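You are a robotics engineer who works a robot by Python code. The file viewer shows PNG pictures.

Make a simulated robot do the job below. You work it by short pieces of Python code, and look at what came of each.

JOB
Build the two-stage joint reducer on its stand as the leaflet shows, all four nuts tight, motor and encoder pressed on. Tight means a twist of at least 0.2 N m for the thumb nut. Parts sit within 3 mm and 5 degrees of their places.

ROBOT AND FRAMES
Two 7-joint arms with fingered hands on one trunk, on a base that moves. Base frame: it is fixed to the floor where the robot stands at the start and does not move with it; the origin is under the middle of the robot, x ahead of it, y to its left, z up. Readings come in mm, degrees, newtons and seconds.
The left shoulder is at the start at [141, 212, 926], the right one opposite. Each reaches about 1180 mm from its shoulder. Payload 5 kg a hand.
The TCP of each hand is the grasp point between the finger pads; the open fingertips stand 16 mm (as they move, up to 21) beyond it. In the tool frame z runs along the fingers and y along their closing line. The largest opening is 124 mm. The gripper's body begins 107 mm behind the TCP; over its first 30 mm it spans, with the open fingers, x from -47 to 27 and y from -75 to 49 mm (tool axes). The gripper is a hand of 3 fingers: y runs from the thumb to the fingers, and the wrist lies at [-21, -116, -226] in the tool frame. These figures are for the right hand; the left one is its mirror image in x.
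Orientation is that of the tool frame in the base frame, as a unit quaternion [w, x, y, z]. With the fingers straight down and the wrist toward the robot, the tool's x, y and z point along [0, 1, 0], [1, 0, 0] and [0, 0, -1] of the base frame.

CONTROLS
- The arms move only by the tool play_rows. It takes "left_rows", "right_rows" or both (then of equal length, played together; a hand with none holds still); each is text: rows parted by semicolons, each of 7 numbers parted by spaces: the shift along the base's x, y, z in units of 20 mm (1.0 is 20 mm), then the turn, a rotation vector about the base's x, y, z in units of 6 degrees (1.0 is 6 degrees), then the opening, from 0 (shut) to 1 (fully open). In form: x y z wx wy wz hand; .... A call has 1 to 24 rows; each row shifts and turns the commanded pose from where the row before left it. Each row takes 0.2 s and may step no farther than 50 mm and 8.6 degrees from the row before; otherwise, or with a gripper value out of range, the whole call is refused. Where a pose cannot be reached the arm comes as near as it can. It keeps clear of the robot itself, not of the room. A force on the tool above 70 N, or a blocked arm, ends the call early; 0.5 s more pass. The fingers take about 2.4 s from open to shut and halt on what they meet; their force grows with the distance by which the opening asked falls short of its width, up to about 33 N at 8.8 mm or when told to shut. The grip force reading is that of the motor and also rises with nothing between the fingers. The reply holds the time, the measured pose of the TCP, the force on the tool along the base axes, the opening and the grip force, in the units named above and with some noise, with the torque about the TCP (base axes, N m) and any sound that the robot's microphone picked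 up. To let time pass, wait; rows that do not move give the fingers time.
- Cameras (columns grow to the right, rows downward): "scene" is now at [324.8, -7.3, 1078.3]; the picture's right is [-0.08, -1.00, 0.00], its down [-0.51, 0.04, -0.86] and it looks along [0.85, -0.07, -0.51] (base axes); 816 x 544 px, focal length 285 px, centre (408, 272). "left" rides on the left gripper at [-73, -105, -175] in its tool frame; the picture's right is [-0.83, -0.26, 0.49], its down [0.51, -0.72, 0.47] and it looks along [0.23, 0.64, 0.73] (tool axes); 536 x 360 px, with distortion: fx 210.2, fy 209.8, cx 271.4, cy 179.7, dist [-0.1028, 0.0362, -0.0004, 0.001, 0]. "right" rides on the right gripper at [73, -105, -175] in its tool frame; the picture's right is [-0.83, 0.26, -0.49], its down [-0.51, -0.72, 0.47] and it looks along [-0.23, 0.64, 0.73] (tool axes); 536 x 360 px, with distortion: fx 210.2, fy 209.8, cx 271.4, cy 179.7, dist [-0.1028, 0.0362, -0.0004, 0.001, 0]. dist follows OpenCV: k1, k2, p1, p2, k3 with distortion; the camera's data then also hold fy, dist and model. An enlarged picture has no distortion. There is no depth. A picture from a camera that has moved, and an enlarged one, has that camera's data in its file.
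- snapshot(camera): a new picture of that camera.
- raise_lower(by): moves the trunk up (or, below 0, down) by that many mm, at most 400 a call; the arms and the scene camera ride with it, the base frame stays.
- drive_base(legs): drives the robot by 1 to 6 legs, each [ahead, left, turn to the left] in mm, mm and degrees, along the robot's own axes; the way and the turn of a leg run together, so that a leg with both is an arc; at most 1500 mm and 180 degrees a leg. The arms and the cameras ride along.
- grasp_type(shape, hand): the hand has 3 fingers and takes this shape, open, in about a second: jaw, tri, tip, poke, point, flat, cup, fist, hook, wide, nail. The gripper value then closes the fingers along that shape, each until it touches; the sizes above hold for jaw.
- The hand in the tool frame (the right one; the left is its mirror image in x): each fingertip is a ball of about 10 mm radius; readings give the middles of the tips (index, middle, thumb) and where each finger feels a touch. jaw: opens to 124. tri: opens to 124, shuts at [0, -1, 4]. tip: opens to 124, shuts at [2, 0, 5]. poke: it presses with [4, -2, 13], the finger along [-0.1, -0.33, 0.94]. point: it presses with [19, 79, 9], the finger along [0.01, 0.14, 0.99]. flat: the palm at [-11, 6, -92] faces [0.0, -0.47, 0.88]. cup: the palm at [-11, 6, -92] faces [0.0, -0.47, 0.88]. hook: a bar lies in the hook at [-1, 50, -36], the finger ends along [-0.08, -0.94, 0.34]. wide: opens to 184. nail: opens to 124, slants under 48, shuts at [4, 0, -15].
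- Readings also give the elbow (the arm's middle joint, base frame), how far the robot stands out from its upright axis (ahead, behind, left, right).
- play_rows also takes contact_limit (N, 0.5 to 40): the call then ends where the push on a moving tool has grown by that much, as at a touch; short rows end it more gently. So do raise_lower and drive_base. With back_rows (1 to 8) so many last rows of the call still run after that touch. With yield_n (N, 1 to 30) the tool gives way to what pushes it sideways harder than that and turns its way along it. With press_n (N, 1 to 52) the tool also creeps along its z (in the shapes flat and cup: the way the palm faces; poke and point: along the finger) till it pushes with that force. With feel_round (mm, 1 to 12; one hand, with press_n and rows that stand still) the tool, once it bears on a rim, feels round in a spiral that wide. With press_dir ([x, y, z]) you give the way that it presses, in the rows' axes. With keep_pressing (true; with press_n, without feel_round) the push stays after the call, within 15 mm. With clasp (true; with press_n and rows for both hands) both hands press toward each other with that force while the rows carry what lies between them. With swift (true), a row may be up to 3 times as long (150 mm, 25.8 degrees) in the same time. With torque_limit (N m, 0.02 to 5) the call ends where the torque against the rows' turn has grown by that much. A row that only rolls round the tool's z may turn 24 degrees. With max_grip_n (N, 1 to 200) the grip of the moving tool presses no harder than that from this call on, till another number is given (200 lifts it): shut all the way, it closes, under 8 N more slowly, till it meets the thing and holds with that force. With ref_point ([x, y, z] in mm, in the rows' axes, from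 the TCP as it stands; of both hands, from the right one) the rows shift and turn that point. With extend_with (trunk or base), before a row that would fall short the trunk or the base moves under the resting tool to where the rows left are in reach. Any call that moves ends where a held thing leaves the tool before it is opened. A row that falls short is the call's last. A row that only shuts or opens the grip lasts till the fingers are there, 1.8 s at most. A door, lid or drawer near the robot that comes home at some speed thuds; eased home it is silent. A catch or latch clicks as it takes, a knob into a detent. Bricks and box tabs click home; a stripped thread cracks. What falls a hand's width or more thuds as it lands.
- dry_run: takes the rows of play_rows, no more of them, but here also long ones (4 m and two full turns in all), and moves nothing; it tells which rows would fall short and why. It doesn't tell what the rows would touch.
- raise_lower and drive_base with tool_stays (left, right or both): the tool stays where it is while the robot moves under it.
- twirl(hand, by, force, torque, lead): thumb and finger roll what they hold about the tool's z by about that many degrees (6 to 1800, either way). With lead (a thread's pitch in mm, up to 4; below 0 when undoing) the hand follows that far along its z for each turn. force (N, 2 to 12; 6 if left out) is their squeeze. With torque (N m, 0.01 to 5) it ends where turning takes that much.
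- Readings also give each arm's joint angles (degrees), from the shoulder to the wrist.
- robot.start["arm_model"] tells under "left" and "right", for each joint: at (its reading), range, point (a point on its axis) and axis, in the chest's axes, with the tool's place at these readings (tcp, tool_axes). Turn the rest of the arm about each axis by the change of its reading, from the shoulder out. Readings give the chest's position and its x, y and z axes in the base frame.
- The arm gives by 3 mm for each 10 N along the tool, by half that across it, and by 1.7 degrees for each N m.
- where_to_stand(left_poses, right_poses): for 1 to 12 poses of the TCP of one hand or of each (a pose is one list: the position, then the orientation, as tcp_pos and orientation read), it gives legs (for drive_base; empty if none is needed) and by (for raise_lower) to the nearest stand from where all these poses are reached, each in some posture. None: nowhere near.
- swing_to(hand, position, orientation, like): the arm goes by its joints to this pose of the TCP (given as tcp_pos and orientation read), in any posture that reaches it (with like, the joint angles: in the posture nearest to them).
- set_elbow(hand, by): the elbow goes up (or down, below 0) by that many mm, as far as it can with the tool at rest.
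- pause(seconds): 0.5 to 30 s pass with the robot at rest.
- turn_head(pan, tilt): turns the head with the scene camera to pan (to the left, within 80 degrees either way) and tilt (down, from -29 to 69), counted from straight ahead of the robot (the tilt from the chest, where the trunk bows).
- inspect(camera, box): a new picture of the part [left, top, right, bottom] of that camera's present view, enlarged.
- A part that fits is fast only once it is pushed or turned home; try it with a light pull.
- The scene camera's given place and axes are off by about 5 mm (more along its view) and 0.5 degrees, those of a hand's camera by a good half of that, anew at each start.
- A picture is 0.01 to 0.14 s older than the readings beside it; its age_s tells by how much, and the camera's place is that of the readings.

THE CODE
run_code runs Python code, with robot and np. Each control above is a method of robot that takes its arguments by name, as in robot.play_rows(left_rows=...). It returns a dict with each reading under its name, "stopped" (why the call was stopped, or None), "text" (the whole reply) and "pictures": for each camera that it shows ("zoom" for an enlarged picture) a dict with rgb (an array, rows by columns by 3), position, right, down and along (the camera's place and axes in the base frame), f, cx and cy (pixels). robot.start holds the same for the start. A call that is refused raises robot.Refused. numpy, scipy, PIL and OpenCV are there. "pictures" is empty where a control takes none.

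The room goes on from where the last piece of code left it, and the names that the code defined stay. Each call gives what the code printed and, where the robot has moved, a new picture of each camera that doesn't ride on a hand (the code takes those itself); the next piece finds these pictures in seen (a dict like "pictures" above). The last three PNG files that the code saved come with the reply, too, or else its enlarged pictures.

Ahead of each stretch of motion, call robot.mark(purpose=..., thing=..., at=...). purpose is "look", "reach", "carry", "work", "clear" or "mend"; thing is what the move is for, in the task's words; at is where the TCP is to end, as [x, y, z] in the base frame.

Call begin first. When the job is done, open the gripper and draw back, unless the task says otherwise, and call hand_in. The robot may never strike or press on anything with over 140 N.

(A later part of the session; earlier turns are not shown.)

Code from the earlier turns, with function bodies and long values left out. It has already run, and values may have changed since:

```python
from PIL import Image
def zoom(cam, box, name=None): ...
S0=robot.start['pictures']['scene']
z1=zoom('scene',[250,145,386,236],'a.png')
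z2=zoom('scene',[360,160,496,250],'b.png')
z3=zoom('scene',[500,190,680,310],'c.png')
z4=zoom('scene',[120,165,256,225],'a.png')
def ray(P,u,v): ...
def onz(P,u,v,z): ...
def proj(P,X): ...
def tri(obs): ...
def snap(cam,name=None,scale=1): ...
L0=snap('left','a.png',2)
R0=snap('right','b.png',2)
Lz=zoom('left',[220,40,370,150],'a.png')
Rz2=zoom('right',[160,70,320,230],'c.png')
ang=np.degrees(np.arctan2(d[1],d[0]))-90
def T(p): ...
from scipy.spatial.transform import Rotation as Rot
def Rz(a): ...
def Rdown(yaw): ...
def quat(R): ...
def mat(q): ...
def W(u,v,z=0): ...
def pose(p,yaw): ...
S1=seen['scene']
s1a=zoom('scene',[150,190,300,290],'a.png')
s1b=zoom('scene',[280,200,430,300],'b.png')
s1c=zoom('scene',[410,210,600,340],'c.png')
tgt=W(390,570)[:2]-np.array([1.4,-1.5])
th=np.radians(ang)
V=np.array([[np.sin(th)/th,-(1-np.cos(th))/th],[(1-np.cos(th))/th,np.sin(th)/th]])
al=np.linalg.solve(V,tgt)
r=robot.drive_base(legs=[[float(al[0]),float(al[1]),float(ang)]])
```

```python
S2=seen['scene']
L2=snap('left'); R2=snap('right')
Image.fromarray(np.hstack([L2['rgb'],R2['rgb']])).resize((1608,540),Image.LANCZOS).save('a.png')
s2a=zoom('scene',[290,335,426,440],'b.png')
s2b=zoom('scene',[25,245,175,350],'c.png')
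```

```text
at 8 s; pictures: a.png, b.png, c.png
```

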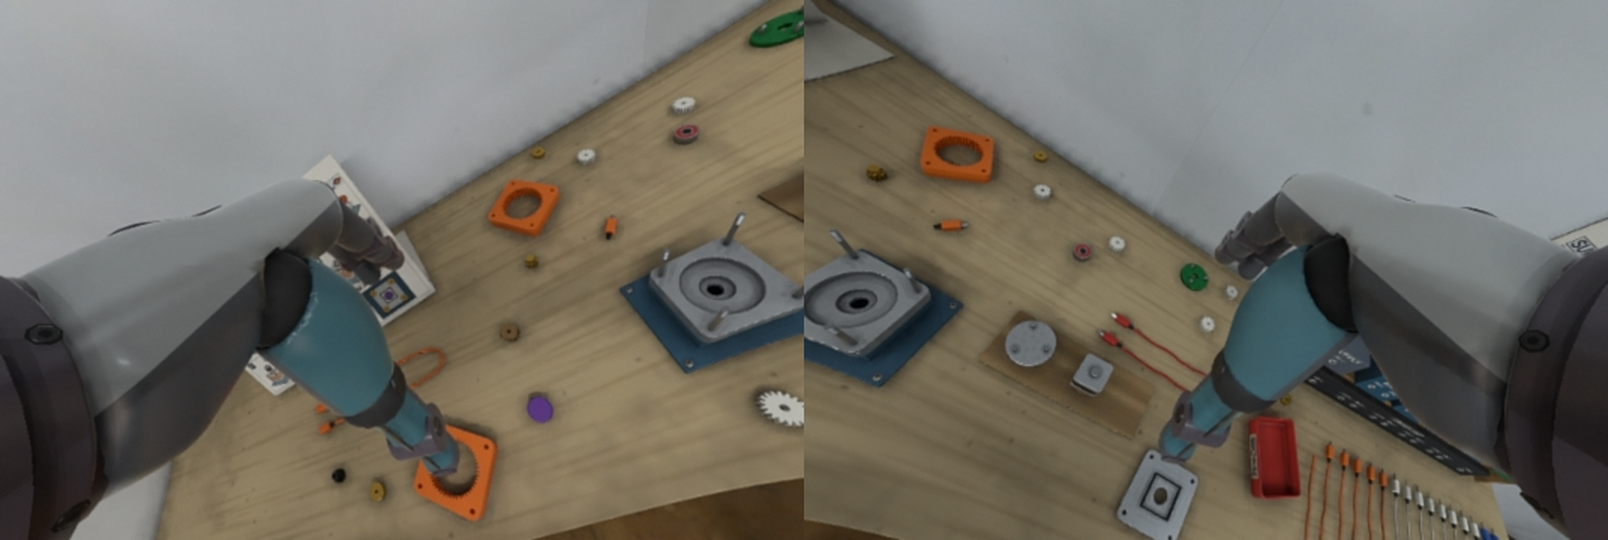

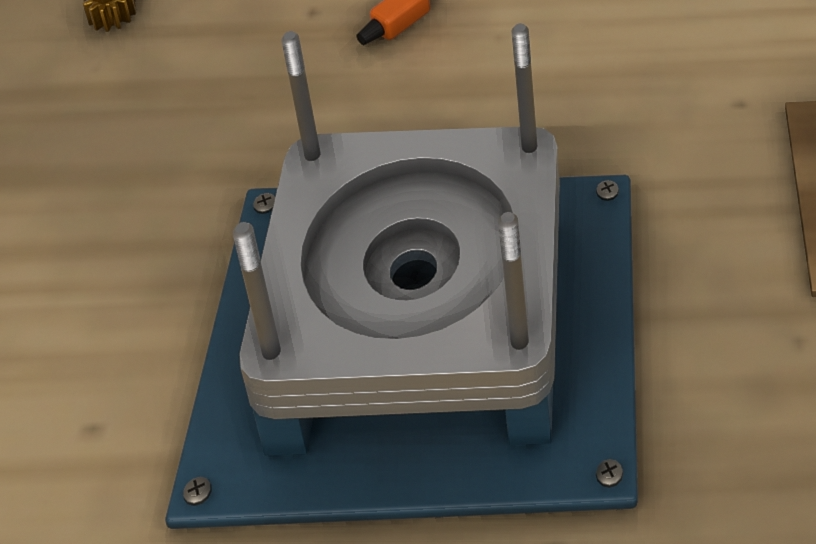

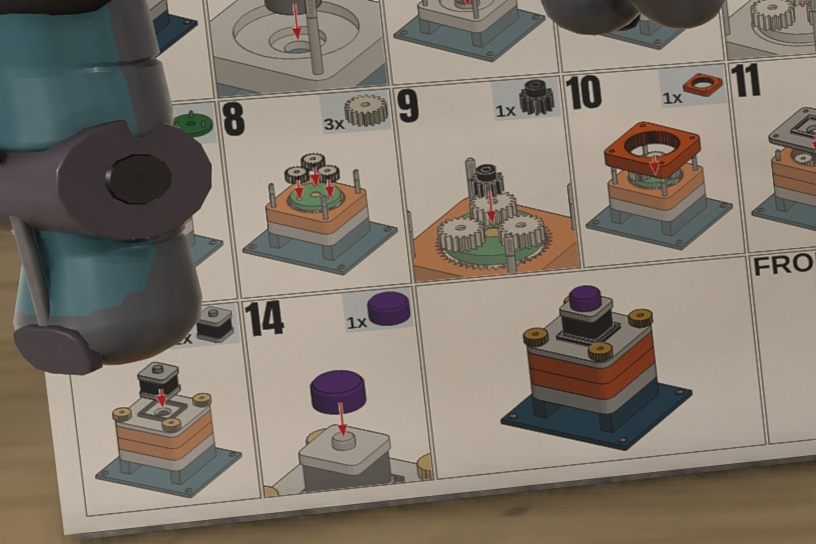

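```python
def save(P,name,scale=1.5,marks=None,grid=False):
    import cv2
    im=cv2.resize(P['rgb'],None,fx=scale,fy=scale,interpolation=cv2.INTER_CUBIC)
    if marks is not None:
        for (u,v) in np.atleast_2d(marks):
            if np.isfinite(u) and abs(u)<5000 and abs(v)<5000:
                cv2.circle(im,(int(round(((u+.5)*scale-.5)*16)),int(round(((v+.5)*scale-.5)*16))),16,(0,255,0),-1,cv2.LINE_AA,4)
    Image.fromarray(im).save(name)
def zoomat(cam,P,X,mag=6):
    # enlarge round the world point X; P is a present plain picture of that camera
    u,v=proj(P,X); h,w=P['rgb'].shape[:2]
    bw,bh=w/mag,h/mag
    l=min(max(u-bw/2,0),w-bw); t=min(max(v-bh/2,0),h-bh)
    return zoom(cam,[round(l),round(t),round(l+bw),round(t+bh)])
l2a=zoom('left',[408,135,536,255]); r2a=zoom('right',[0,145,120,265])
save(l2a,'a.png',2); save(r2a,'b.png',2)
print(l2a['f'],r2a['f'])
```

```text
581.8 577.8
at 8 s; pictures: a.png, b.png
```

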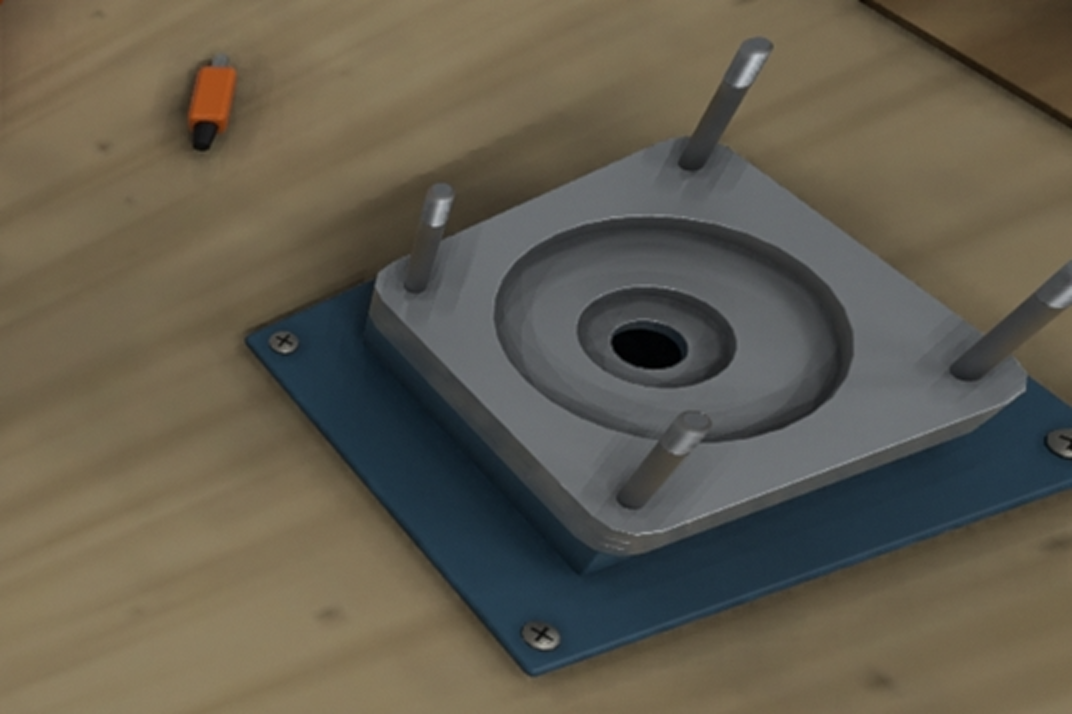

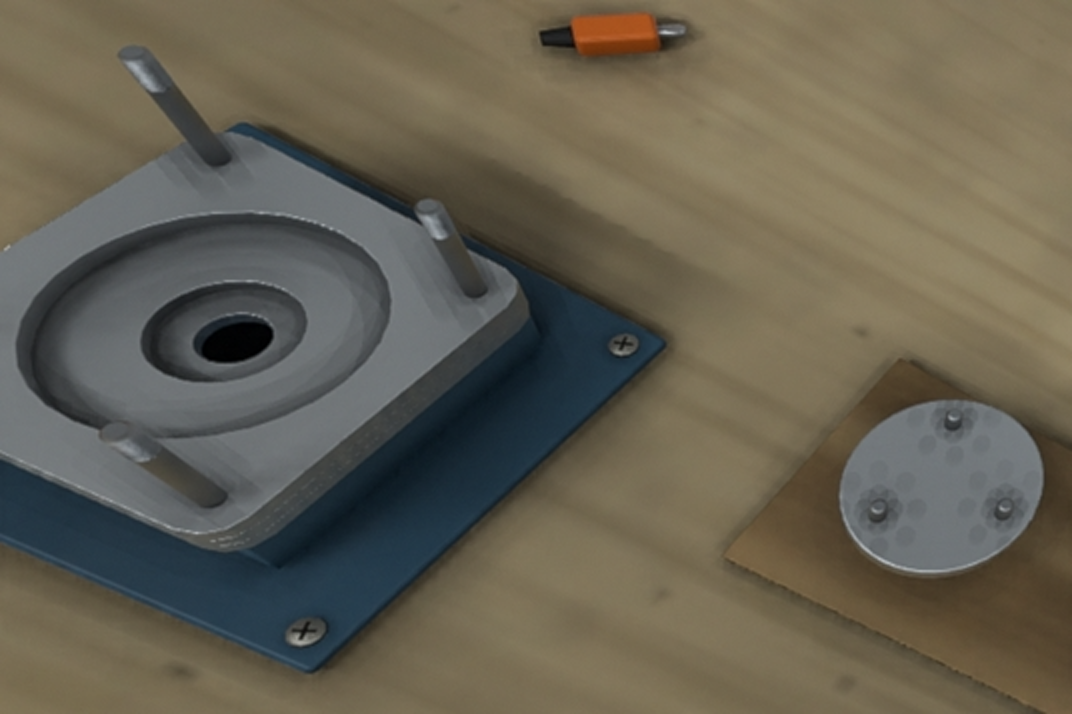

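```python
import cv2
from scipy.optimize import least_squares
from scipy import ndimage as ndi
CORR={c:np.zeros(6) for c in ['scene','left','right']}
def cor(P,c=None):
    c=CORR[P['cam']] if c is None else c
    Rn=np.array([P['right'],P['down'],P['along']],float).T
    U,_,Vt=np.linalg.svd(Rn); Rn=U@Vt
    Rc=Rn@Rot.from_rotvec(np.radians(c[3:6])).as_matrix()
    Q=dict(P); Q['position']=np.array(P['position'])+Rn@c[:3]; Q['right'],Q['down'],Q['along']=Rc.T
    return Q
_zoom=zoom
def zoom(cam,box,name=None):
    z=_zoom(cam,box,name); z['cam']=cam; return z
_snap=snap
def snap(cam,name=None,scale=1):
    z=_snap(cam,name,scale); z['cam']=cam; return z
for P in (S0,S1,S2,z1,z2,z3,z4,s1a,s1b,s1c,s2a,s2b): P['cam']='scene'
for P in (L0,L2,Lz,l2a): P['cam']='left'
for P in (R0,R2,Rz2,r2a): P['cam']='right'
def Rz(a): return Rot.from_euler('z',a,degrees=True).as_matrix()
def h2(u,v,s=2): return ((u+.5)/s-.5,(v+.5)/s-.5)
for n,o in {'sBL':[(s2a,263,201),(l2a,*h2(283,341))],'sFL':[(s2a,197,488),(l2a,*h2(540,634))],'sBR':[(s2a,607,188),(r2a,*h2(622,344))],'sFR':[(s2a,610,471),(r2a,*h2(305,630))],
 'BL':[(s2a,290,36),(l2a,*h2(440,190)),(r2a,*h2(133,52))],'BR':[(s2a,520,28),(l2a,*h2(759,45)),(r2a,*h2(428,206))],'FL':[(s2a,244,228),(l2a,*h2(696,420))],'FR':[(s2a,508,217),(r2a,*h2(114,431))],
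 'bBL':[(s2a,312,156),(l2a,*h2(416,286)),(r2a,*h2(218,159))],'bBR':[(s2a,529,148),(l2a,*h2(692,163)),(r2a,*h2(476,290))],'bFL':[(s2a,271,353),(l2a,*h2(630,499))],'bFR':[(s2a,519,343),(l2a,*h2(967,372)),(r2a,*h2(212,498))]}.items():
    X,e=tri(o); print(n,X,T(X),e)
# reading noise
ps=[robot.snapshot(camera='right') for i in range(8)]
print(ps[0]['text'])
print(np.array([p['pictures']['right']['position'] for p in ps]))
```

```text
sBL [1216.1  290.3  829.4] [1039.3  695.1  829.4] [2.24, 2.24]
sFL [1112.7  332.4  828. ] [927.7 698.5 828. ] [2.43, 2.43]
sBR [1169.7  168.6  835. ] [1038.1  564.9  835. ] [5.07, 5.07]
sFR [1067.2  210.6  833.1] [927.4 568.6 833.1] [5.84, 5.84]
BL [1192.5  272.8  934.8] [1023.2  670.5  934.8] [3.18, 4.67, 6.0]
BR [1162.5  200.9  935.5] [1020.1  592.6  935.5] [3.46, 5.17, 6.16]
FL [1117.7  301.2  932.3] [943.2 671.1 932.3] [2.49, 2.49]
FR [1093.4  229.2  935.5] [945.4 595.1 935.5] [4.51, 4.51]
bBL [1191.9  272.9  876.7] [1022.7  670.4  876.7] [3.63, 4.62, 6.57]
bBR [1162.5  201.   877.2] [1020.   592.7  877.2] [3.94, 4.81, 6.66]
bFL [1117.8  301.2  872.9] [943.3 671.1 872.9] [2.17, 2.17]
bFR [1090.8  230.7  876.7] [942.5 595.6 876.7] [4.47, 4.67, 6.86]
taken
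[[ 983.8   48.  1346.8]
 [ 983.8   48.  1346.8]
 [ 983.8   48.  1346.8]
 [ 983.8   48.  1346.8]
 [ 983.8   48.  1346.8]
 [ 983.8   48.  1346.8]
 [ 983.8   48.  1346.8]
 [ 983.8   48.  1346.8]]
at 8 s; pictures: none, as the robot has not moved
```

```python
def mosaic(items,name,half=40,scale=3,cols=6):
    # items: (label,P,(u,v)); each tile is centred on round(u),round(v); ticks every 10 px of the source picture
    tiles=[]
    for lab,P,(u,v) in items:
        u0,v0=int(round(u)),int(round(v))
        t=cv2.getRectSubPix(P['rgb'],(2*half+1,2*half+1),(float(u0),float(v0)))
        t=cv2.resize(t,None,fx=scale,fy=scale,interpolation=cv2.INTER_CUBIC)
        c=(t.shape[0]-1)//2
        for k in range(-(half//10)*10,half+1,10):
            L=10 if k==0 else 4
            cv2.line(t,(c+k*scale,0),(c+k*scale,L),(255,255,0),1); cv2.line(t,(0,c+k*scale),(L,c+k*scale),(255,255,0),1)
        cv2.circle(t,(int(round((c+(u-u0)*scale)*16)),int(round((c+(v-v0)*scale)*16))),20,(0,255,0),-1,cv2.LINE_AA,4)
        cv2.putText(t,lab,(12,t.shape[0]-5),cv2.FONT_HERSHEY_SIMPLEX,0.45,(255,255,255),1,cv2.LINE_AA)
        tiles.append(t)
    while len(tiles)%cols: tiles.append(np.zeros_like(tiles[0]))
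    Image.fromarray(np.vstack([np.hstack(tiles[i:i+cols]) for i in range(0,len(tiles),cols)])).save(name)
rough={'p1':[(S2,332,470),(L2,*h2(782,407,1.5))],'p2':[(S2,382,296),(L2,*h2(586,155,1.5)),(R2,*h2(1042-804,190,1.5))],'p3':[(S2,445,296),(L2,*h2(683,103,1.5)),(R2,*h2(1116-804,242,1.5))],
'bearing':[(S2,432,309),(L2,*h2(685,132,1.5)),(R2,*h2(1081-804,251,1.5))],'nutB':[(S2,364,281),(L2,*h2(538,151,1.5)),(R2,*h2(1040-804,155,1.5))],
'green':[(S2,501,287),(L2,*h2(777,28,1.5)),(R2,*h2(1194-804,276,1.5))],'p4':[(S2,536,303),(R2,*h2(1207-804,323,1.5))],'p5':[(S2,530,282),(R2,*h2(1231-804,291,1.5))],
'worn':[(S2,246,368),(L2,*h2(509,331,1.5))],'nutL':[(S2,22,450),(L2,*h2(377,490,1.5))],'black':[(S2,4,427),(L2,*h2(338,475,1.5))],'nut4':[(S2,632,314),(R2,*h2(1285-804,399,1.5))],
'brass':[(S2,299,334),(L2,*h2(531,260,1.5)),(R2,*h2(876-804,172,1.5))],'motor':[(S2,510,345),(R2,*h2(1094-804,370,1.5))]}
Z2={}; items=[]
for n,o in rough.items():
    X,e=tri(o); print(n,X,T(X),e)
    for P,u,v in o:
        z=zoomat(P['cam'],P,onz(P,u,v,835)); Z2[n,P['cam']]=z
        items.append((n+' '+P['cam'],z,proj(z,onz(P,u,v,835))))
IT=items
mosaic(items[:18],'a.png',half=40,scale=3); mosaic(items[18:],'b.png',half=40,scale=3)
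```

```text
p1 [1039.5  322.3  831. ] [862.5 663.6 831. ] [2.28, 2.28]
p2 [1416.9  108.7  838.8] [1290.7  594.6  838.8] [3.35, 4.19, 6.42]
p3 [1343.   -44.6  841.2] [1274.7  425.2  841.2] [6.05, 3.9, 7.06]
bearing [1305.7   14.8  841.3] [1219.1  467.9  841.3] [4.83, 3.72, 5.3]
nutB [1503.3  133.9  842. ] [1362.9  648.3  842. ] [3.16, 4.11, 4.69]
green [1319.4 -217.6  834.4] [1312.7  254.8  834.4] [7.07, 3.26, 4.97]
p4 [1207.1 -234.3  853.6] [1213.2  200.1  853.6] [6.05, 6.05]
p5 [1290.8 -296.3  852.4] [1313.2  171.   852.4] [6.35, 6.35]
worn [1301.   443.6  830.4] [1065.6  868.3  830.4] [1.76, 1.76]
nutL [1272.9  760.4  826.8] [ 929.1 1155.6  826.8] [0.36, 0.36]
black [1335.5  811.1  827.9] [ 970.1 1224.9  827.9] [0.8, 0.8]
nut4 [1073.1 -401.6  859.3] [1145.7   -3.4  859.3] [6.62, 6.62]
brass [1356.4  332.7  837.2] [1156.   783.6  837.2] [2.11, 3.91, 5.73]
motor [1085.5  -29.8  902.7] [1028.1  349.6  902.7] [6.37, 6.37]
at 8 s; pictures: a.png, b.png
```

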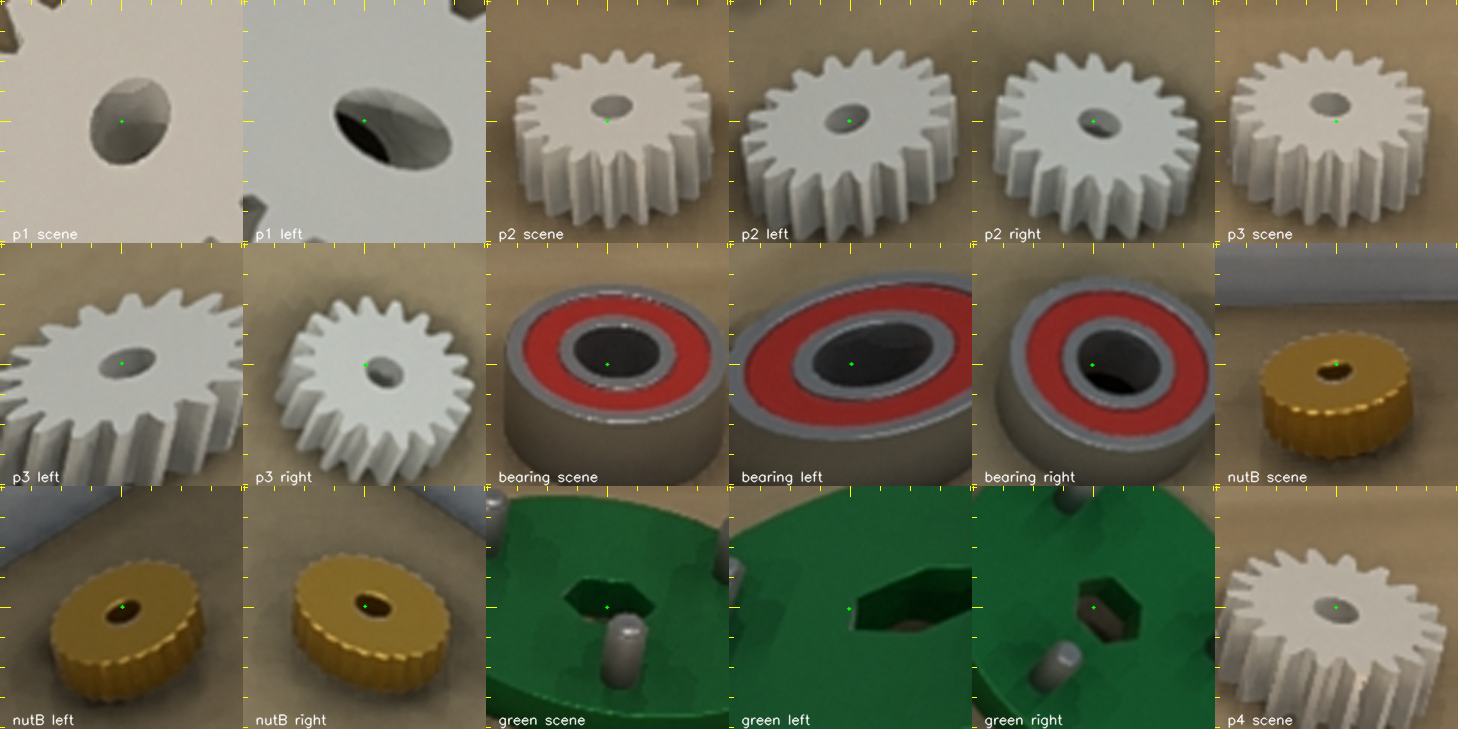

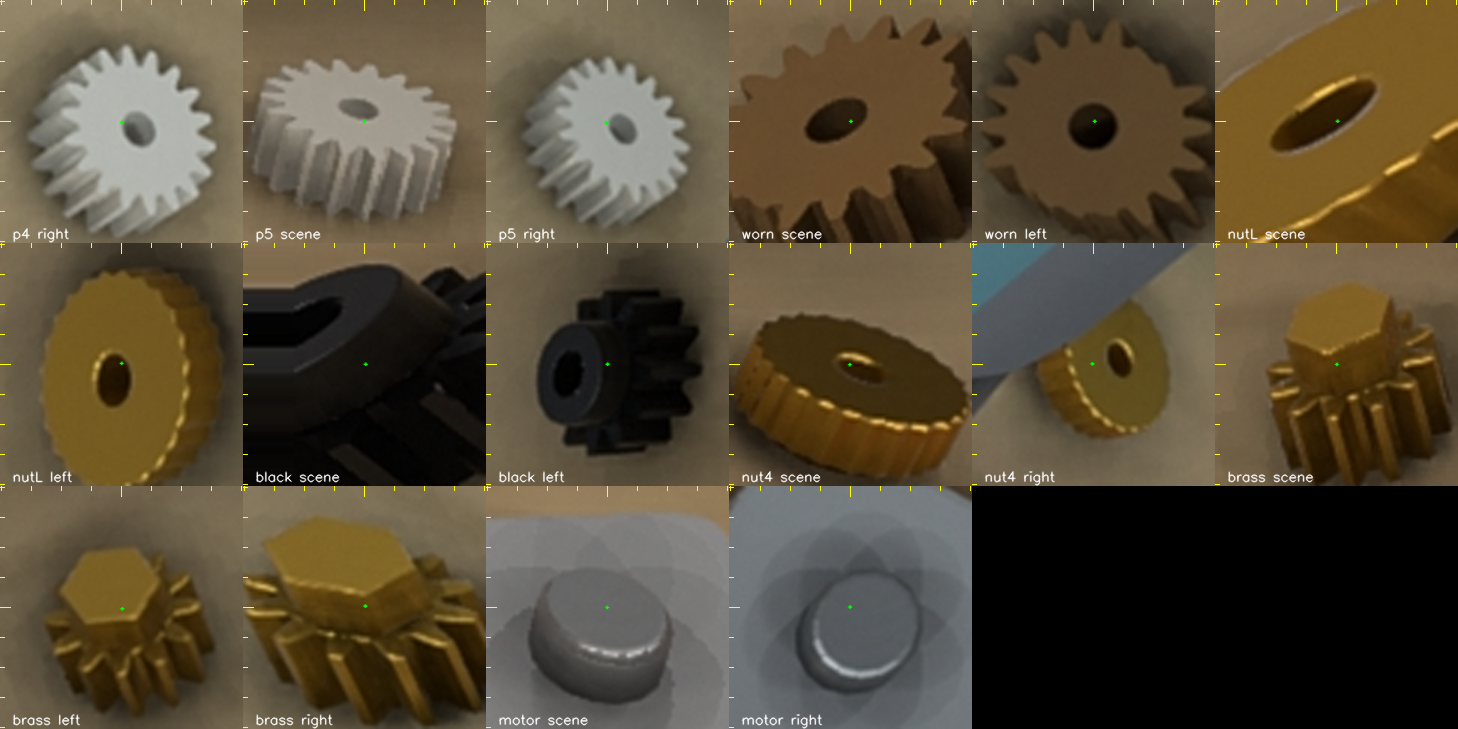

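```python
OBS=[]  # (name,P,u,v,sigma_px)
def tilepix(item,x,y,half=40,scale=3):
    ts=(2*half+1)*scale; c=(ts-1)/2
    u,v=item[2]
    return round(u)+((x%ts)-c)/scale, round(v)+((y%ts)-c)/scale
picks={0:(130.5,121),1:(393,129),2:(612,106.5),3:(847,118.5),4:(1099.5,123),5:(1330,104.5),6:(127,363),7:(385,372),8:(617,352),9:(873,355),10:(1118,362),11:(1334.5,370),12:(122,611),13:(373,605),14:(609,602),16:(1108,609),17:(1336,610),
18:(138.5,129),19:(358,109),20:(622.5,128),21:(836,120),22:(1093,126),23:(1324,114),24:(112,378),27:(861,368),28:(1120,357),29:(1338,317),30:(110,583),31:(340,554),32:(607,612),33:(868,622)}
for i,(x,y) in picks.items():
    OBS.append((IT[i][0].split()[0],IT[i][1],*tilepix(IT[i],x,y),0.7))
for n,o in {'sBL':[(s2a,263,201),(l2a,*h2(283,341))],'sFL':[(s2a,197,488),(l2a,*h2(540,634))],'sBR':[(s2a,607,188),(r2a,*h2(622,344))],'sFR':[(s2a,610,471),(r2a,*h2(305,630))],
 'bBL':[(s2a,312,156),(l2a,*h2(416,286)),(r2a,*h2(218,159))],'bBR':[(s2a,529,148),(l2a,*h2(692,163)),(r2a,*h2(476,290))],'bFL':[(s2a,271,353),(l2a,*h2(630,499))],'bFR':[(s2a,519,343),(l2a,*h2(967,372)),(r2a,*h2(212,498))]}.items():
    for P,u,v in o: OBS.append((n,P,u,v,1.0 if n[0]=='s' else 2.0))
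Lz['cam']='left'
for n,P,u,v in [('sFL',z1,73,369),('sFR',z1,320,396),('sBR',z1,458,323),('p1',z1,34,413),('bearing',z1,783,229),('p2',z1,627,191),('sFL',Lz,203,282),('sFR',Lz,307,245),('sBR',Lz,305,180),('p1',Lz,229,311),('bearing',Lz,372,50),('nutB',Lz,242,60),
  ('p1',s1b,21,411),('sFL',s1b,39,355),('sFR',s1b,228,387),('sBR',s1b,322,302),('bearing',s1b,566,195),('p2',s1b,442,145),('p3',s1b,645,173),('nutB',s1b,417,105),('nutL',s1a,170,318),('worn',s1a,661,280),('p1',s1a,727,465),('p4',s1c,192,141),('p5',s1c,237,99),('nut4',s1c,450,202),('p4',z2,618,176),('p5',z2,691,132),('green',z2,528,136),('motor',z2,217,135),('motor',Rz2,202,57),('p4',Rz2,329,120),('p5',Rz2,367,116),('bearing',Rz2,228,14),('p3',Rz2,263,25)]:
    OBS.append((n,P,u,v,1.5))
def bundle(verbose=True,pos_sig=0.5,rot_sig=0.08,extra=None):
    global PTS
    names=sorted({o[0] for o in OBS}); 
    key=lambda P:(P['cam'],)+tuple(np.round(P['position'],1))+tuple(np.round(P['along'],4))
    st=sorted({key(o[1]) for o in OBS}); cams=['scene','left','right']
    X0=[]
    for n in names:
        o=[(cor(P),u,v) for m,P,u,v,s in OBS if m==n]
        X0.append(tri(o)[0] if len(o)>1 else onz(*o[0],835))
    x0=np.concatenate([np.concatenate([CORR[c] for c in cams]),np.zeros(6*len(st)),np.ravel(X0)])
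    ni={n:i for i,n in enumerate(names)}; si={s:i for i,s in enumerate(st)}
    ci=np.array([cams.index(o[1]['cam']) for o in OBS]); sj=np.array([si[key(o[1])] for o in OBS]); pj=np.array([ni[o[0]] for o in OBS])
    Qs=[cor(o[1],np.zeros(6)) for o in OBS]
    Rn=np.array([np.array([Q['right'],Q['down'],Q['along']]).T for Q in Qs]); pn=np.array([Q['position'] for Q in Qs])
    xy=[];sg=[]
    for Q,o in zip(Qs,OBS):
        d=ray(Q,o[2],o[3])[1]; xy.append([d@Q['right']/(d@Q['along']),d@Q['down']/(d@Q['along'])]); sg.append(o[4]/Q['f'])
    xy=np.array(xy); sg=np.array(sg)[:,None]
    psig=np.array([[4,4,7,.4,.4,.4],[2.2,2.2,4,.25,.25,.25],[2.2,2.2,4,.25,.25,.25]]).ravel()
    def f(x,full=False):
        c=x[:18].reshape(3,6); s=x[18:18+6*len(st)].reshape(-1,6); X=x[18+6*len(st):].reshape(-1,3)
        cc=c[ci]+s[sj]
        Rc=Rn@Rot.from_rotvec(np.radians(cc[:,3:])).as_matrix(); pc=pn+np.einsum('nij,nj->ni',Rn,cc[:,:3])
        q=np.einsum('nji,nj->ni',Rc,X[pj]-pc); e=(q[:,:2]/q[:,2:]-xy)
        if full: return e/sg,e*q[:,2:]
        out=[(e/sg).ravel(),x[:18]/psig,(s/np.array([pos_sig]*3+[rot_sig]*3)).ravel()]
        if extra: out.append(extra({n:X[i] for n,i in ni.items()}))
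        return np.concatenate(out)
    sol=least_squares(f,x0,loss='soft_l1',f_scale=2.0,x_scale='jac')
    x=sol.x
    for i,c in enumerate(cams): CORR[c]=x[6*i:6*i+6].copy()
    X=x[18+6*len(st):].reshape(-1,3); PTS={n:X[i] for n,i in ni.items()}
    global STA
    STA={s:x[18+6*i:24+6*i] for s,i in si.items()}
    cov=np.linalg.inv(sol.jac.T@sol.jac); sd=np.sqrt(np.diag(cov))
    e,mm=f(x,True)
    if verbose:
        for i,c in enumerate(cams): print(c,np.round(CORR[c],2).tolist(),np.round(sd[6*i:6*i+6],2).tolist())
        print('rms',np.sqrt((e**2).mean()),'bad',[(OBS[i][0],OBS[i][1]['cam'],np.round(e[i],1).tolist()) for i in range(len(OBS)) if np.abs(e[i]).max()>2.5])
        if verbose>1:
            for n,i in ni.items(): print(n,X[i],T(X[i]),sd[18+6*len(st)+3*i:][:3])
            for s in st: print(s[:4],np.round(STA[s],2).tolist())
def flat(D):
    out=[]
    for g,s in [(['p1','p2','p3','p4','p5'],.15),(['sBL','sBR','sFL','sFR'],.2),(['bBL','bBR','bFL','bFR'],.4),(['nutB','nutL','nut4'],.2)]:
        z=np.array([D[n][2] for n in g if n in D]); out+=list((z-z.mean())/s)
    return np.array(out)
bundle(2,extra=flat)
```

```text
scene [-2.68, 1.48, 3.97, -0.07, -0.18, 0.47] [1.95, 2.02, 2.57, 0.07, 0.09, 0.08]
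left [-2.29, -1.96, 2.18, -0.06, -0.12, -0.15] [2.05, 1.92, 2.56, 0.1, 0.12, 0.12]
right [0.58, 4.04, -1.44, -0.01, 0.07, -0.22] [1.62, 2.0, 2.44, 0.11, 0.11, 0.12]
rms 0.28465065221693286 bad []
bBL [1193.7  274.2  873.4] [1023.9  672.2  873.4] [2.2 1.9 2.4]
bBR [1164.3  201.9  873.4] [1021.5  594.2  873.4] [2.2 1.8 2.4]
bFL [1121.6  303.7  873.4] [946.  674.8 873.4] [2.3 1.9 2.4]
bFR [1092.1  231.5  873.4] [943.4 596.8 873.4] [2.2 1.8 2.4]
bearing [1310.6   11.4  835.5] [1224.8  466.4  835.5] [2.  1.6 2.4]
brass [1358.7  334.2  842.2] [1157.7  785.9  842.2] [2.3 1.9 2.3]
green [1321.2 -221.   829.7] [1315.6  252.3  829.7] [2.  1.7 2.5]
motor [1086.7  -32.5  891.9] [1030.2  347.4  891.9] [1.9 1.5 2.4]
nut4 [1080.2 -428.9  834.9] [1161.9  -26.6  834.9] [1.9 1.8 2.4]
nutB [1510.6  134.2  834.9] [1369.6  651.1  834.9] [2.2 1.8 2.4]
nutL [1272.9  759.2  834.9] [ 929.5 1154.5  834.9] [2.7 2.7 2.4]
p1 [1042.3  324.3  833.8] [864.5 666.5 833.8] [2.2 1.8 2.3]
p2 [1422.5  108.4  833.8] [1296.   596.2  833.8] [2.1 1.7 2.3]
p3 [1349.9  -48.2  833.8] [1282.4  424.2  833.8] [2.  1.6 2.3]
p4 [1216.1 -247.5  833.8] [1226.3  190.8  833.8] [1.9 1.5 2.3]
p5 [1303.3 -311.4  833.8] [1330.2  161.2  833.8] [1.9 1.6 2.3]
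sBL [1220.2  293.   829.4] [1042.2  699.   829.4] [2.2 1.8 2.3]
sBR [1170.2  170.6  829.4] [1037.8  566.8  829.4] [2.1 1.7 2.3]
sFL [1116.4  334.9  829.4] [930.3 702.2 829.4] [2.2 1.9 2.3]
sFR [1066.3  212.6  829.4] [925.8 570.1 829.4] [2.1 1.7 2.3]
worn [1303.1  446.6  834. ] [1066.5  871.9  834. ] [2.4 2.  2.4]
('left', np.float64(481.9), np.float64(265.3), np.float64(1301.8)) [0.03, -0.0, 0.0, -0.01, 0.01, 0.02]
('left', np.float64(1106.2), np.float64(484.9), np.float64(1299.5)) [-0.13, -0.09, 0.03, 0.0, -0.02, -0.03]
('right', np.float64(517.1), np.float64(-188.0), np.float64(1346.5)) [0.03, -0.02, -0.0, 0.01, 0.01, 0.01]
('right', np.float64(983.8), np.float64(48.0), np.float64(1346.8)) [0.0, 0.17, -0.02, -0.01, -0.0, -0.03]
('scene', np.float64(258.5), np.float64(-7.3), np.float64(1299.5)) [-0.05, -0.04, 0.03, 0.01, -0.01, 0.02]
('scene', np.float64(324.8), np.float64(-7.3), np.float64(1078.3)) [-0.0, 0.01, -0.03, -0.01, -0.01, 0.0]
('scene', np.float64(803.1), np.float64(305.0), np.float64(1299.4)) [0.01, 0.05, 0.02, -0.0, 0.01, -0.01]
at 8 s; pictures: none, as the robot has not moved
```

```python
def gray(P,ch=None,sig=0.8):
    im=P['rgb'].astype(float)
    return np.stack([ndi.gaussian_filter(im[...,k],sig) for k in range(3)],-1)
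def circ(c,r,th): 
    th=np.radians(th); return np.stack([c[0]+r*np.cos(th),c[1]+r*np.sin(th),np.full_like(th,c[2])],1)
def edgepts(P,pts,pts2,win=5,minc=4):
    # pts: projected outline, pts2: slightly further along it
    G=gray(P); t=pts2-pts; t/=np.linalg.norm(t,axis=1)[:,None]; n=np.stack([t[:,1],-t[:,0]],1)
    s=np.arange(-win,win+.01,.25); out=[];idx=[]
    h,w=G.shape[:2]
    for i,(p,nn) in enumerate(zip(pts,n)):
        if not(2<p[0]<w-3 and 2<p[1]<h-3): continue
        q=p[None]+s[:,None]*nn[None]
        val=np.stack([ndi.map_coordinates(G[...,k],[q[:,1],q[:,0]],order=1,mode='nearest') for k in range(3)],1)
        g=np.linalg.norm(val[4:]-val[:-4],axis=1); j=np.argmax(g*(1-0.3*np.abs(s[2:-2])/win))
        if g[j]>minc and 0<j<len(g)-1: out.append(q[j+2]); idx.append(i)
    return np.array(out),np.array(idx)
def fitcirc(Ps,c,r,fix=(),wins=(6,3,2),arcs=None,raw=False):
    x=np.array([*c,r],float); free=[i for i in range(4) if 'xyzr'[i] not in fix]
    for win in wins:
        data=[]
        for k,P in enumerate(Ps):
            Q=P if raw else cor(P)
            th=np.arange(0,360,4.) if arcs is None or arcs[k] is None else np.arange(*arcs[k],3.)
            e,i=edgepts(P,proj(Q,circ(x[:3],x[3],th)),proj(Q,circ(x[:3],x[3],th+1)),win)
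            if len(e): data.append((Q,e,th[i]))
        def f(y):
            xx=x.copy(); xx[free]=y; out=[]
            for Q,e,th in data:
                a=np.atleast_2d(proj(Q,circ(xx[:3],xx[3],th))); b=np.atleast_2d(proj(Q,circ(xx[:3],xx[3],th+.5))); t=b-a; t/=np.linalg.norm(t,axis=1)[:,None]
                out.append((e-a)[:,0]*t[:,1]-(e-a)[:,1]*t[:,0])
            return np.concatenate(out)
        sol=least_squares(f,x[free],loss='cauchy',f_scale=.6); x[free]=sol.x
    return x,round(float(np.median(np.abs(sol.fun))),2),len(sol.fun)
def draw(P,curves,name=None,scale=1.5,box=None,raw=False,col=(0,255,0),th=1):
    Q=P if raw else cor(P); im=P['rgb']; o=np.zeros(2)
    if box is not None:
        l,t,r_,b=[int(v) for v in box]; l=max(l,0);t=max(t,0); im=im[t:b,l:r_]; o=np.array([l,t])
    im=cv2.resize(im,None,fx=scale,fy=scale,interpolation=cv2.INTER_CUBIC)
    for C in curves:
        C=np.atleast_2d(C); p=(np.atleast_2d(proj(Q,C))-o+.5)*scale-.5
        p=np.clip(p,-1e5,1e5)
        if len(p)==1: cv2.circle(im,tuple(int(v) for v in np.round(p[0]*16)),24,col,-1,cv2.LINE_AA,4)
        else: cv2.polylines(im,[np.round(p*16).astype(np.int32)],False,col,th,cv2.LINE_AA,4)
    if name: Image.fromarray(im).save(name)
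    return im
TH=np.arange(0,361,5.)
def C(x,r=None): return circ(x[:3],x[3] if r is None else r,TH)
np.set_printoptions(precision=2,suppress=True,linewidth=150)
cS=np.mean([PTS[k] for k in ['bBL','bBR','bFL','bFR']],0); print(cS)
Ps=[s2a,l2a,r2a]
big=fitcirc(Ps,cS,33,wins=(10,5,2)); print('big',big)
X,e=tri([(cor(s2a),411,259),(cor(l2a),*h2(656,336)),(cor(r2a),*h2(224,331))]); print(X,e)
seat=fitcirc(Ps,X,15); print('seat',seat)
X,e=tri([(cor(s2a),413,270),(cor(l2a),*h2(650,345)),(cor(r2a),*h2(233,338))]); print(X,e)
hole=fitcirc(Ps,X,7.5); print('hole',hole)
Pb=[Z2['bearing',c] for c in ['scene','left','right']]
bo=fitcirc(Pb,PTS['bearing'],15); bi=fitcirc(Pb,PTS['bearing'],6); print('bearing',bo,bi)
ph=fitcirc([Z2['p1','scene'],Z2['p1','left']],PTS['p1'],2.6); print('planet hole',ph)
draw(s2a,[C(big[0]),C(seat[0]),C(hole[0])],'a.png')
Image.fromarray(np.hstack([draw(P,[C(bo[0]),C(bi[0]),C(bo[0]-[0,0,12,0])],scale=3,box=[*(proj(cor(P),PTS['bearing'])-70),*(proj(cor(P),PTS['bearing'])+70)])[:415,:415] for P in Pb])).save('b.png')
```

```text
[1142.93  252.82  873.44]
big (array([1142.96,  252.89,  873.87,   35.93]), 0.24, 262)
[1142.6   253.02  866.22] [0.26, 0.31, 0.46]
seat (array([1143.02,  252.91,  865.82,   16.29]), 0.22, 270)
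[1142.77  252.95  860.07] [0.18, 0.46, 0.59]
hole (array([1142.92,  252.9 ,  860.04,    7.91]), 0.23, 270)
bearing (array([1310.56,   11.52,  835.83,   13.47]), 0.24, 254) (array([1310.61,   11.51,  835.78,    6.05]), 0.23, 251)
planet hole (array([1042.13,  324.51,  834.45,    3.16]), 0.25, 180)
at 8 s; pictures: a.png, b.png
```

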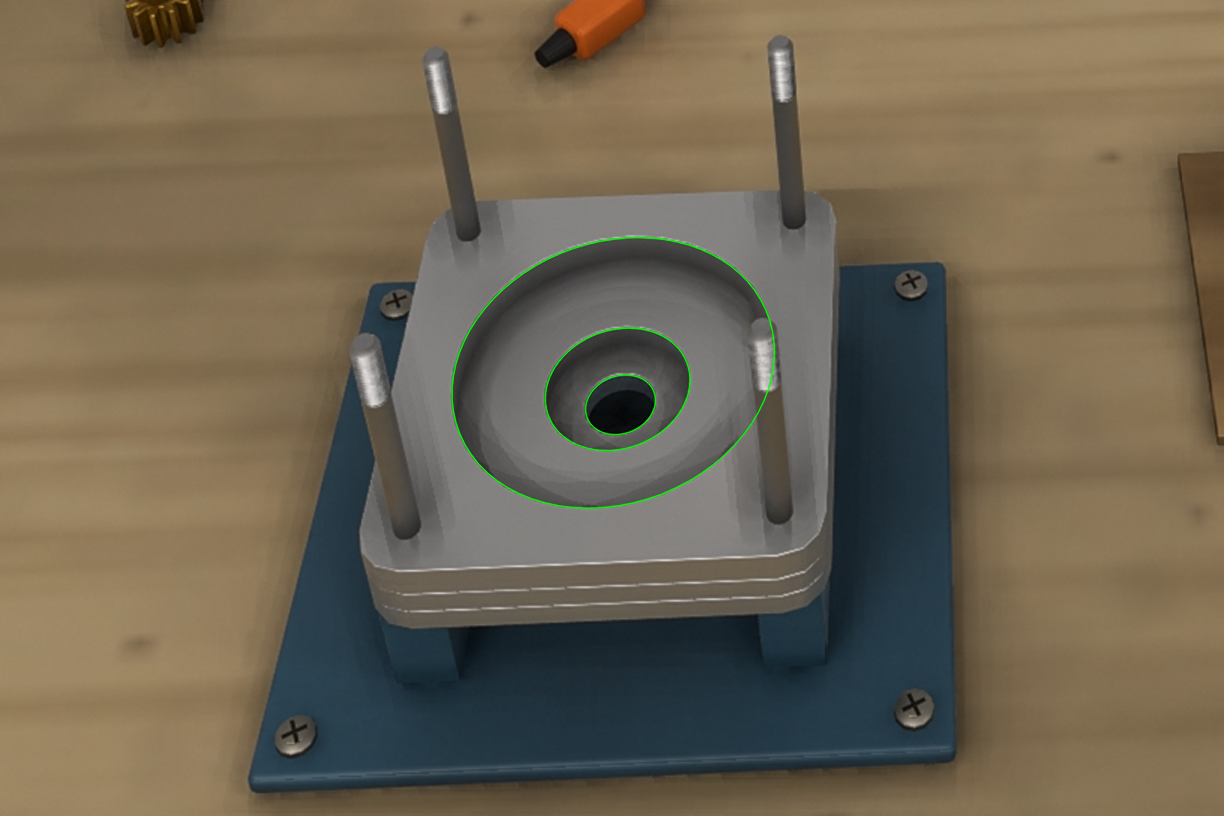

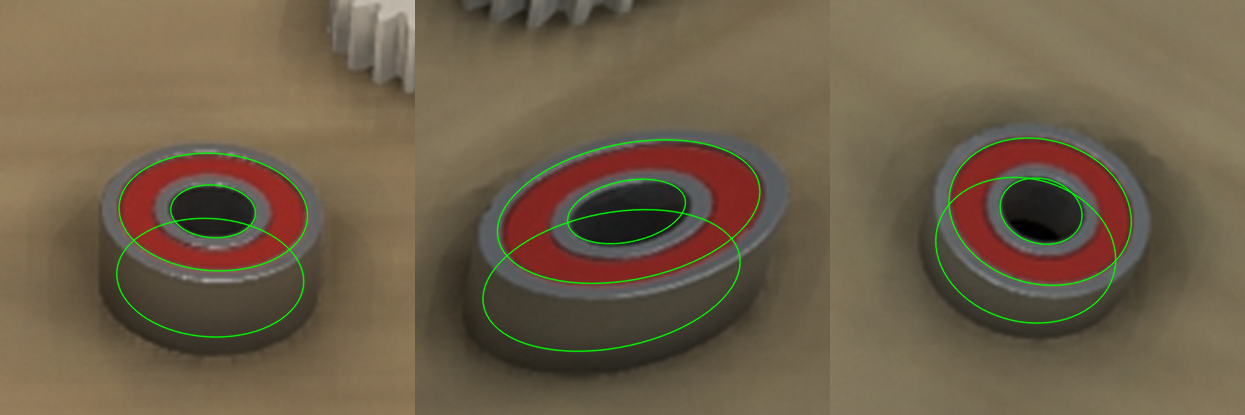

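```python
def zat(cam,P,X,mag=6): return zoomat(cam,cor(P),X,mag)
rg={'ring1':W(909,1001,840),'ring2':W(1265,741,840),'carrier':W(1070,459,859),'green':PTS['green'],'cover':W(935,172,832),'motor':PTS['motor']-[0,0,25],'enc':W(952,886,836),'black':W(962,1210,836)}
for n,cams,m in [('ring1',['scene','left'],5),('ring2',['scene','left','right'],6),('carrier',['scene','right'],6),('green',['scene','right'],6),('cover',['scene','right'],5),('motor',['scene','right'],6),('enc',['scene','left'],6),('black',['left'],6)]:
    for c in cams: Z2[n+'_',c]=zat(c,{'scene':S2,'left':L2,'right':R2}[c],rg[n],m)
def panel(ims,name,cols=2,size=(816,544)):
    ims=[cv2.resize(i['rgb'] if isinstance(i,dict) else i,size,interpolation=cv2.INTER_CUBIC) for i in ims]
    while len(ims)%cols: ims.append(np.zeros_like(ims[0]))
    Image.fromarray(np.vstack([np.hstack(ims[i:i+cols]) for i in range(0,len(ims),cols)])).save(name)
panel([Z2['ring1_','scene'],Z2['ring1_','left'],Z2['ring2_','scene'],Z2['ring2_','left']],'a.png')
panel([Z2['carrier_','scene'],Z2['carrier_','right'],Z2['green_','scene'],Z2['green_','right']],'b.png')
panel([Z2['cover_','scene'],Z2['cover_','right'],Z2['motor_','right'],Z2['enc_','scene']],'c.png')
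```

```text
at 8 s; pictures: a.png, b.png, c.png
```

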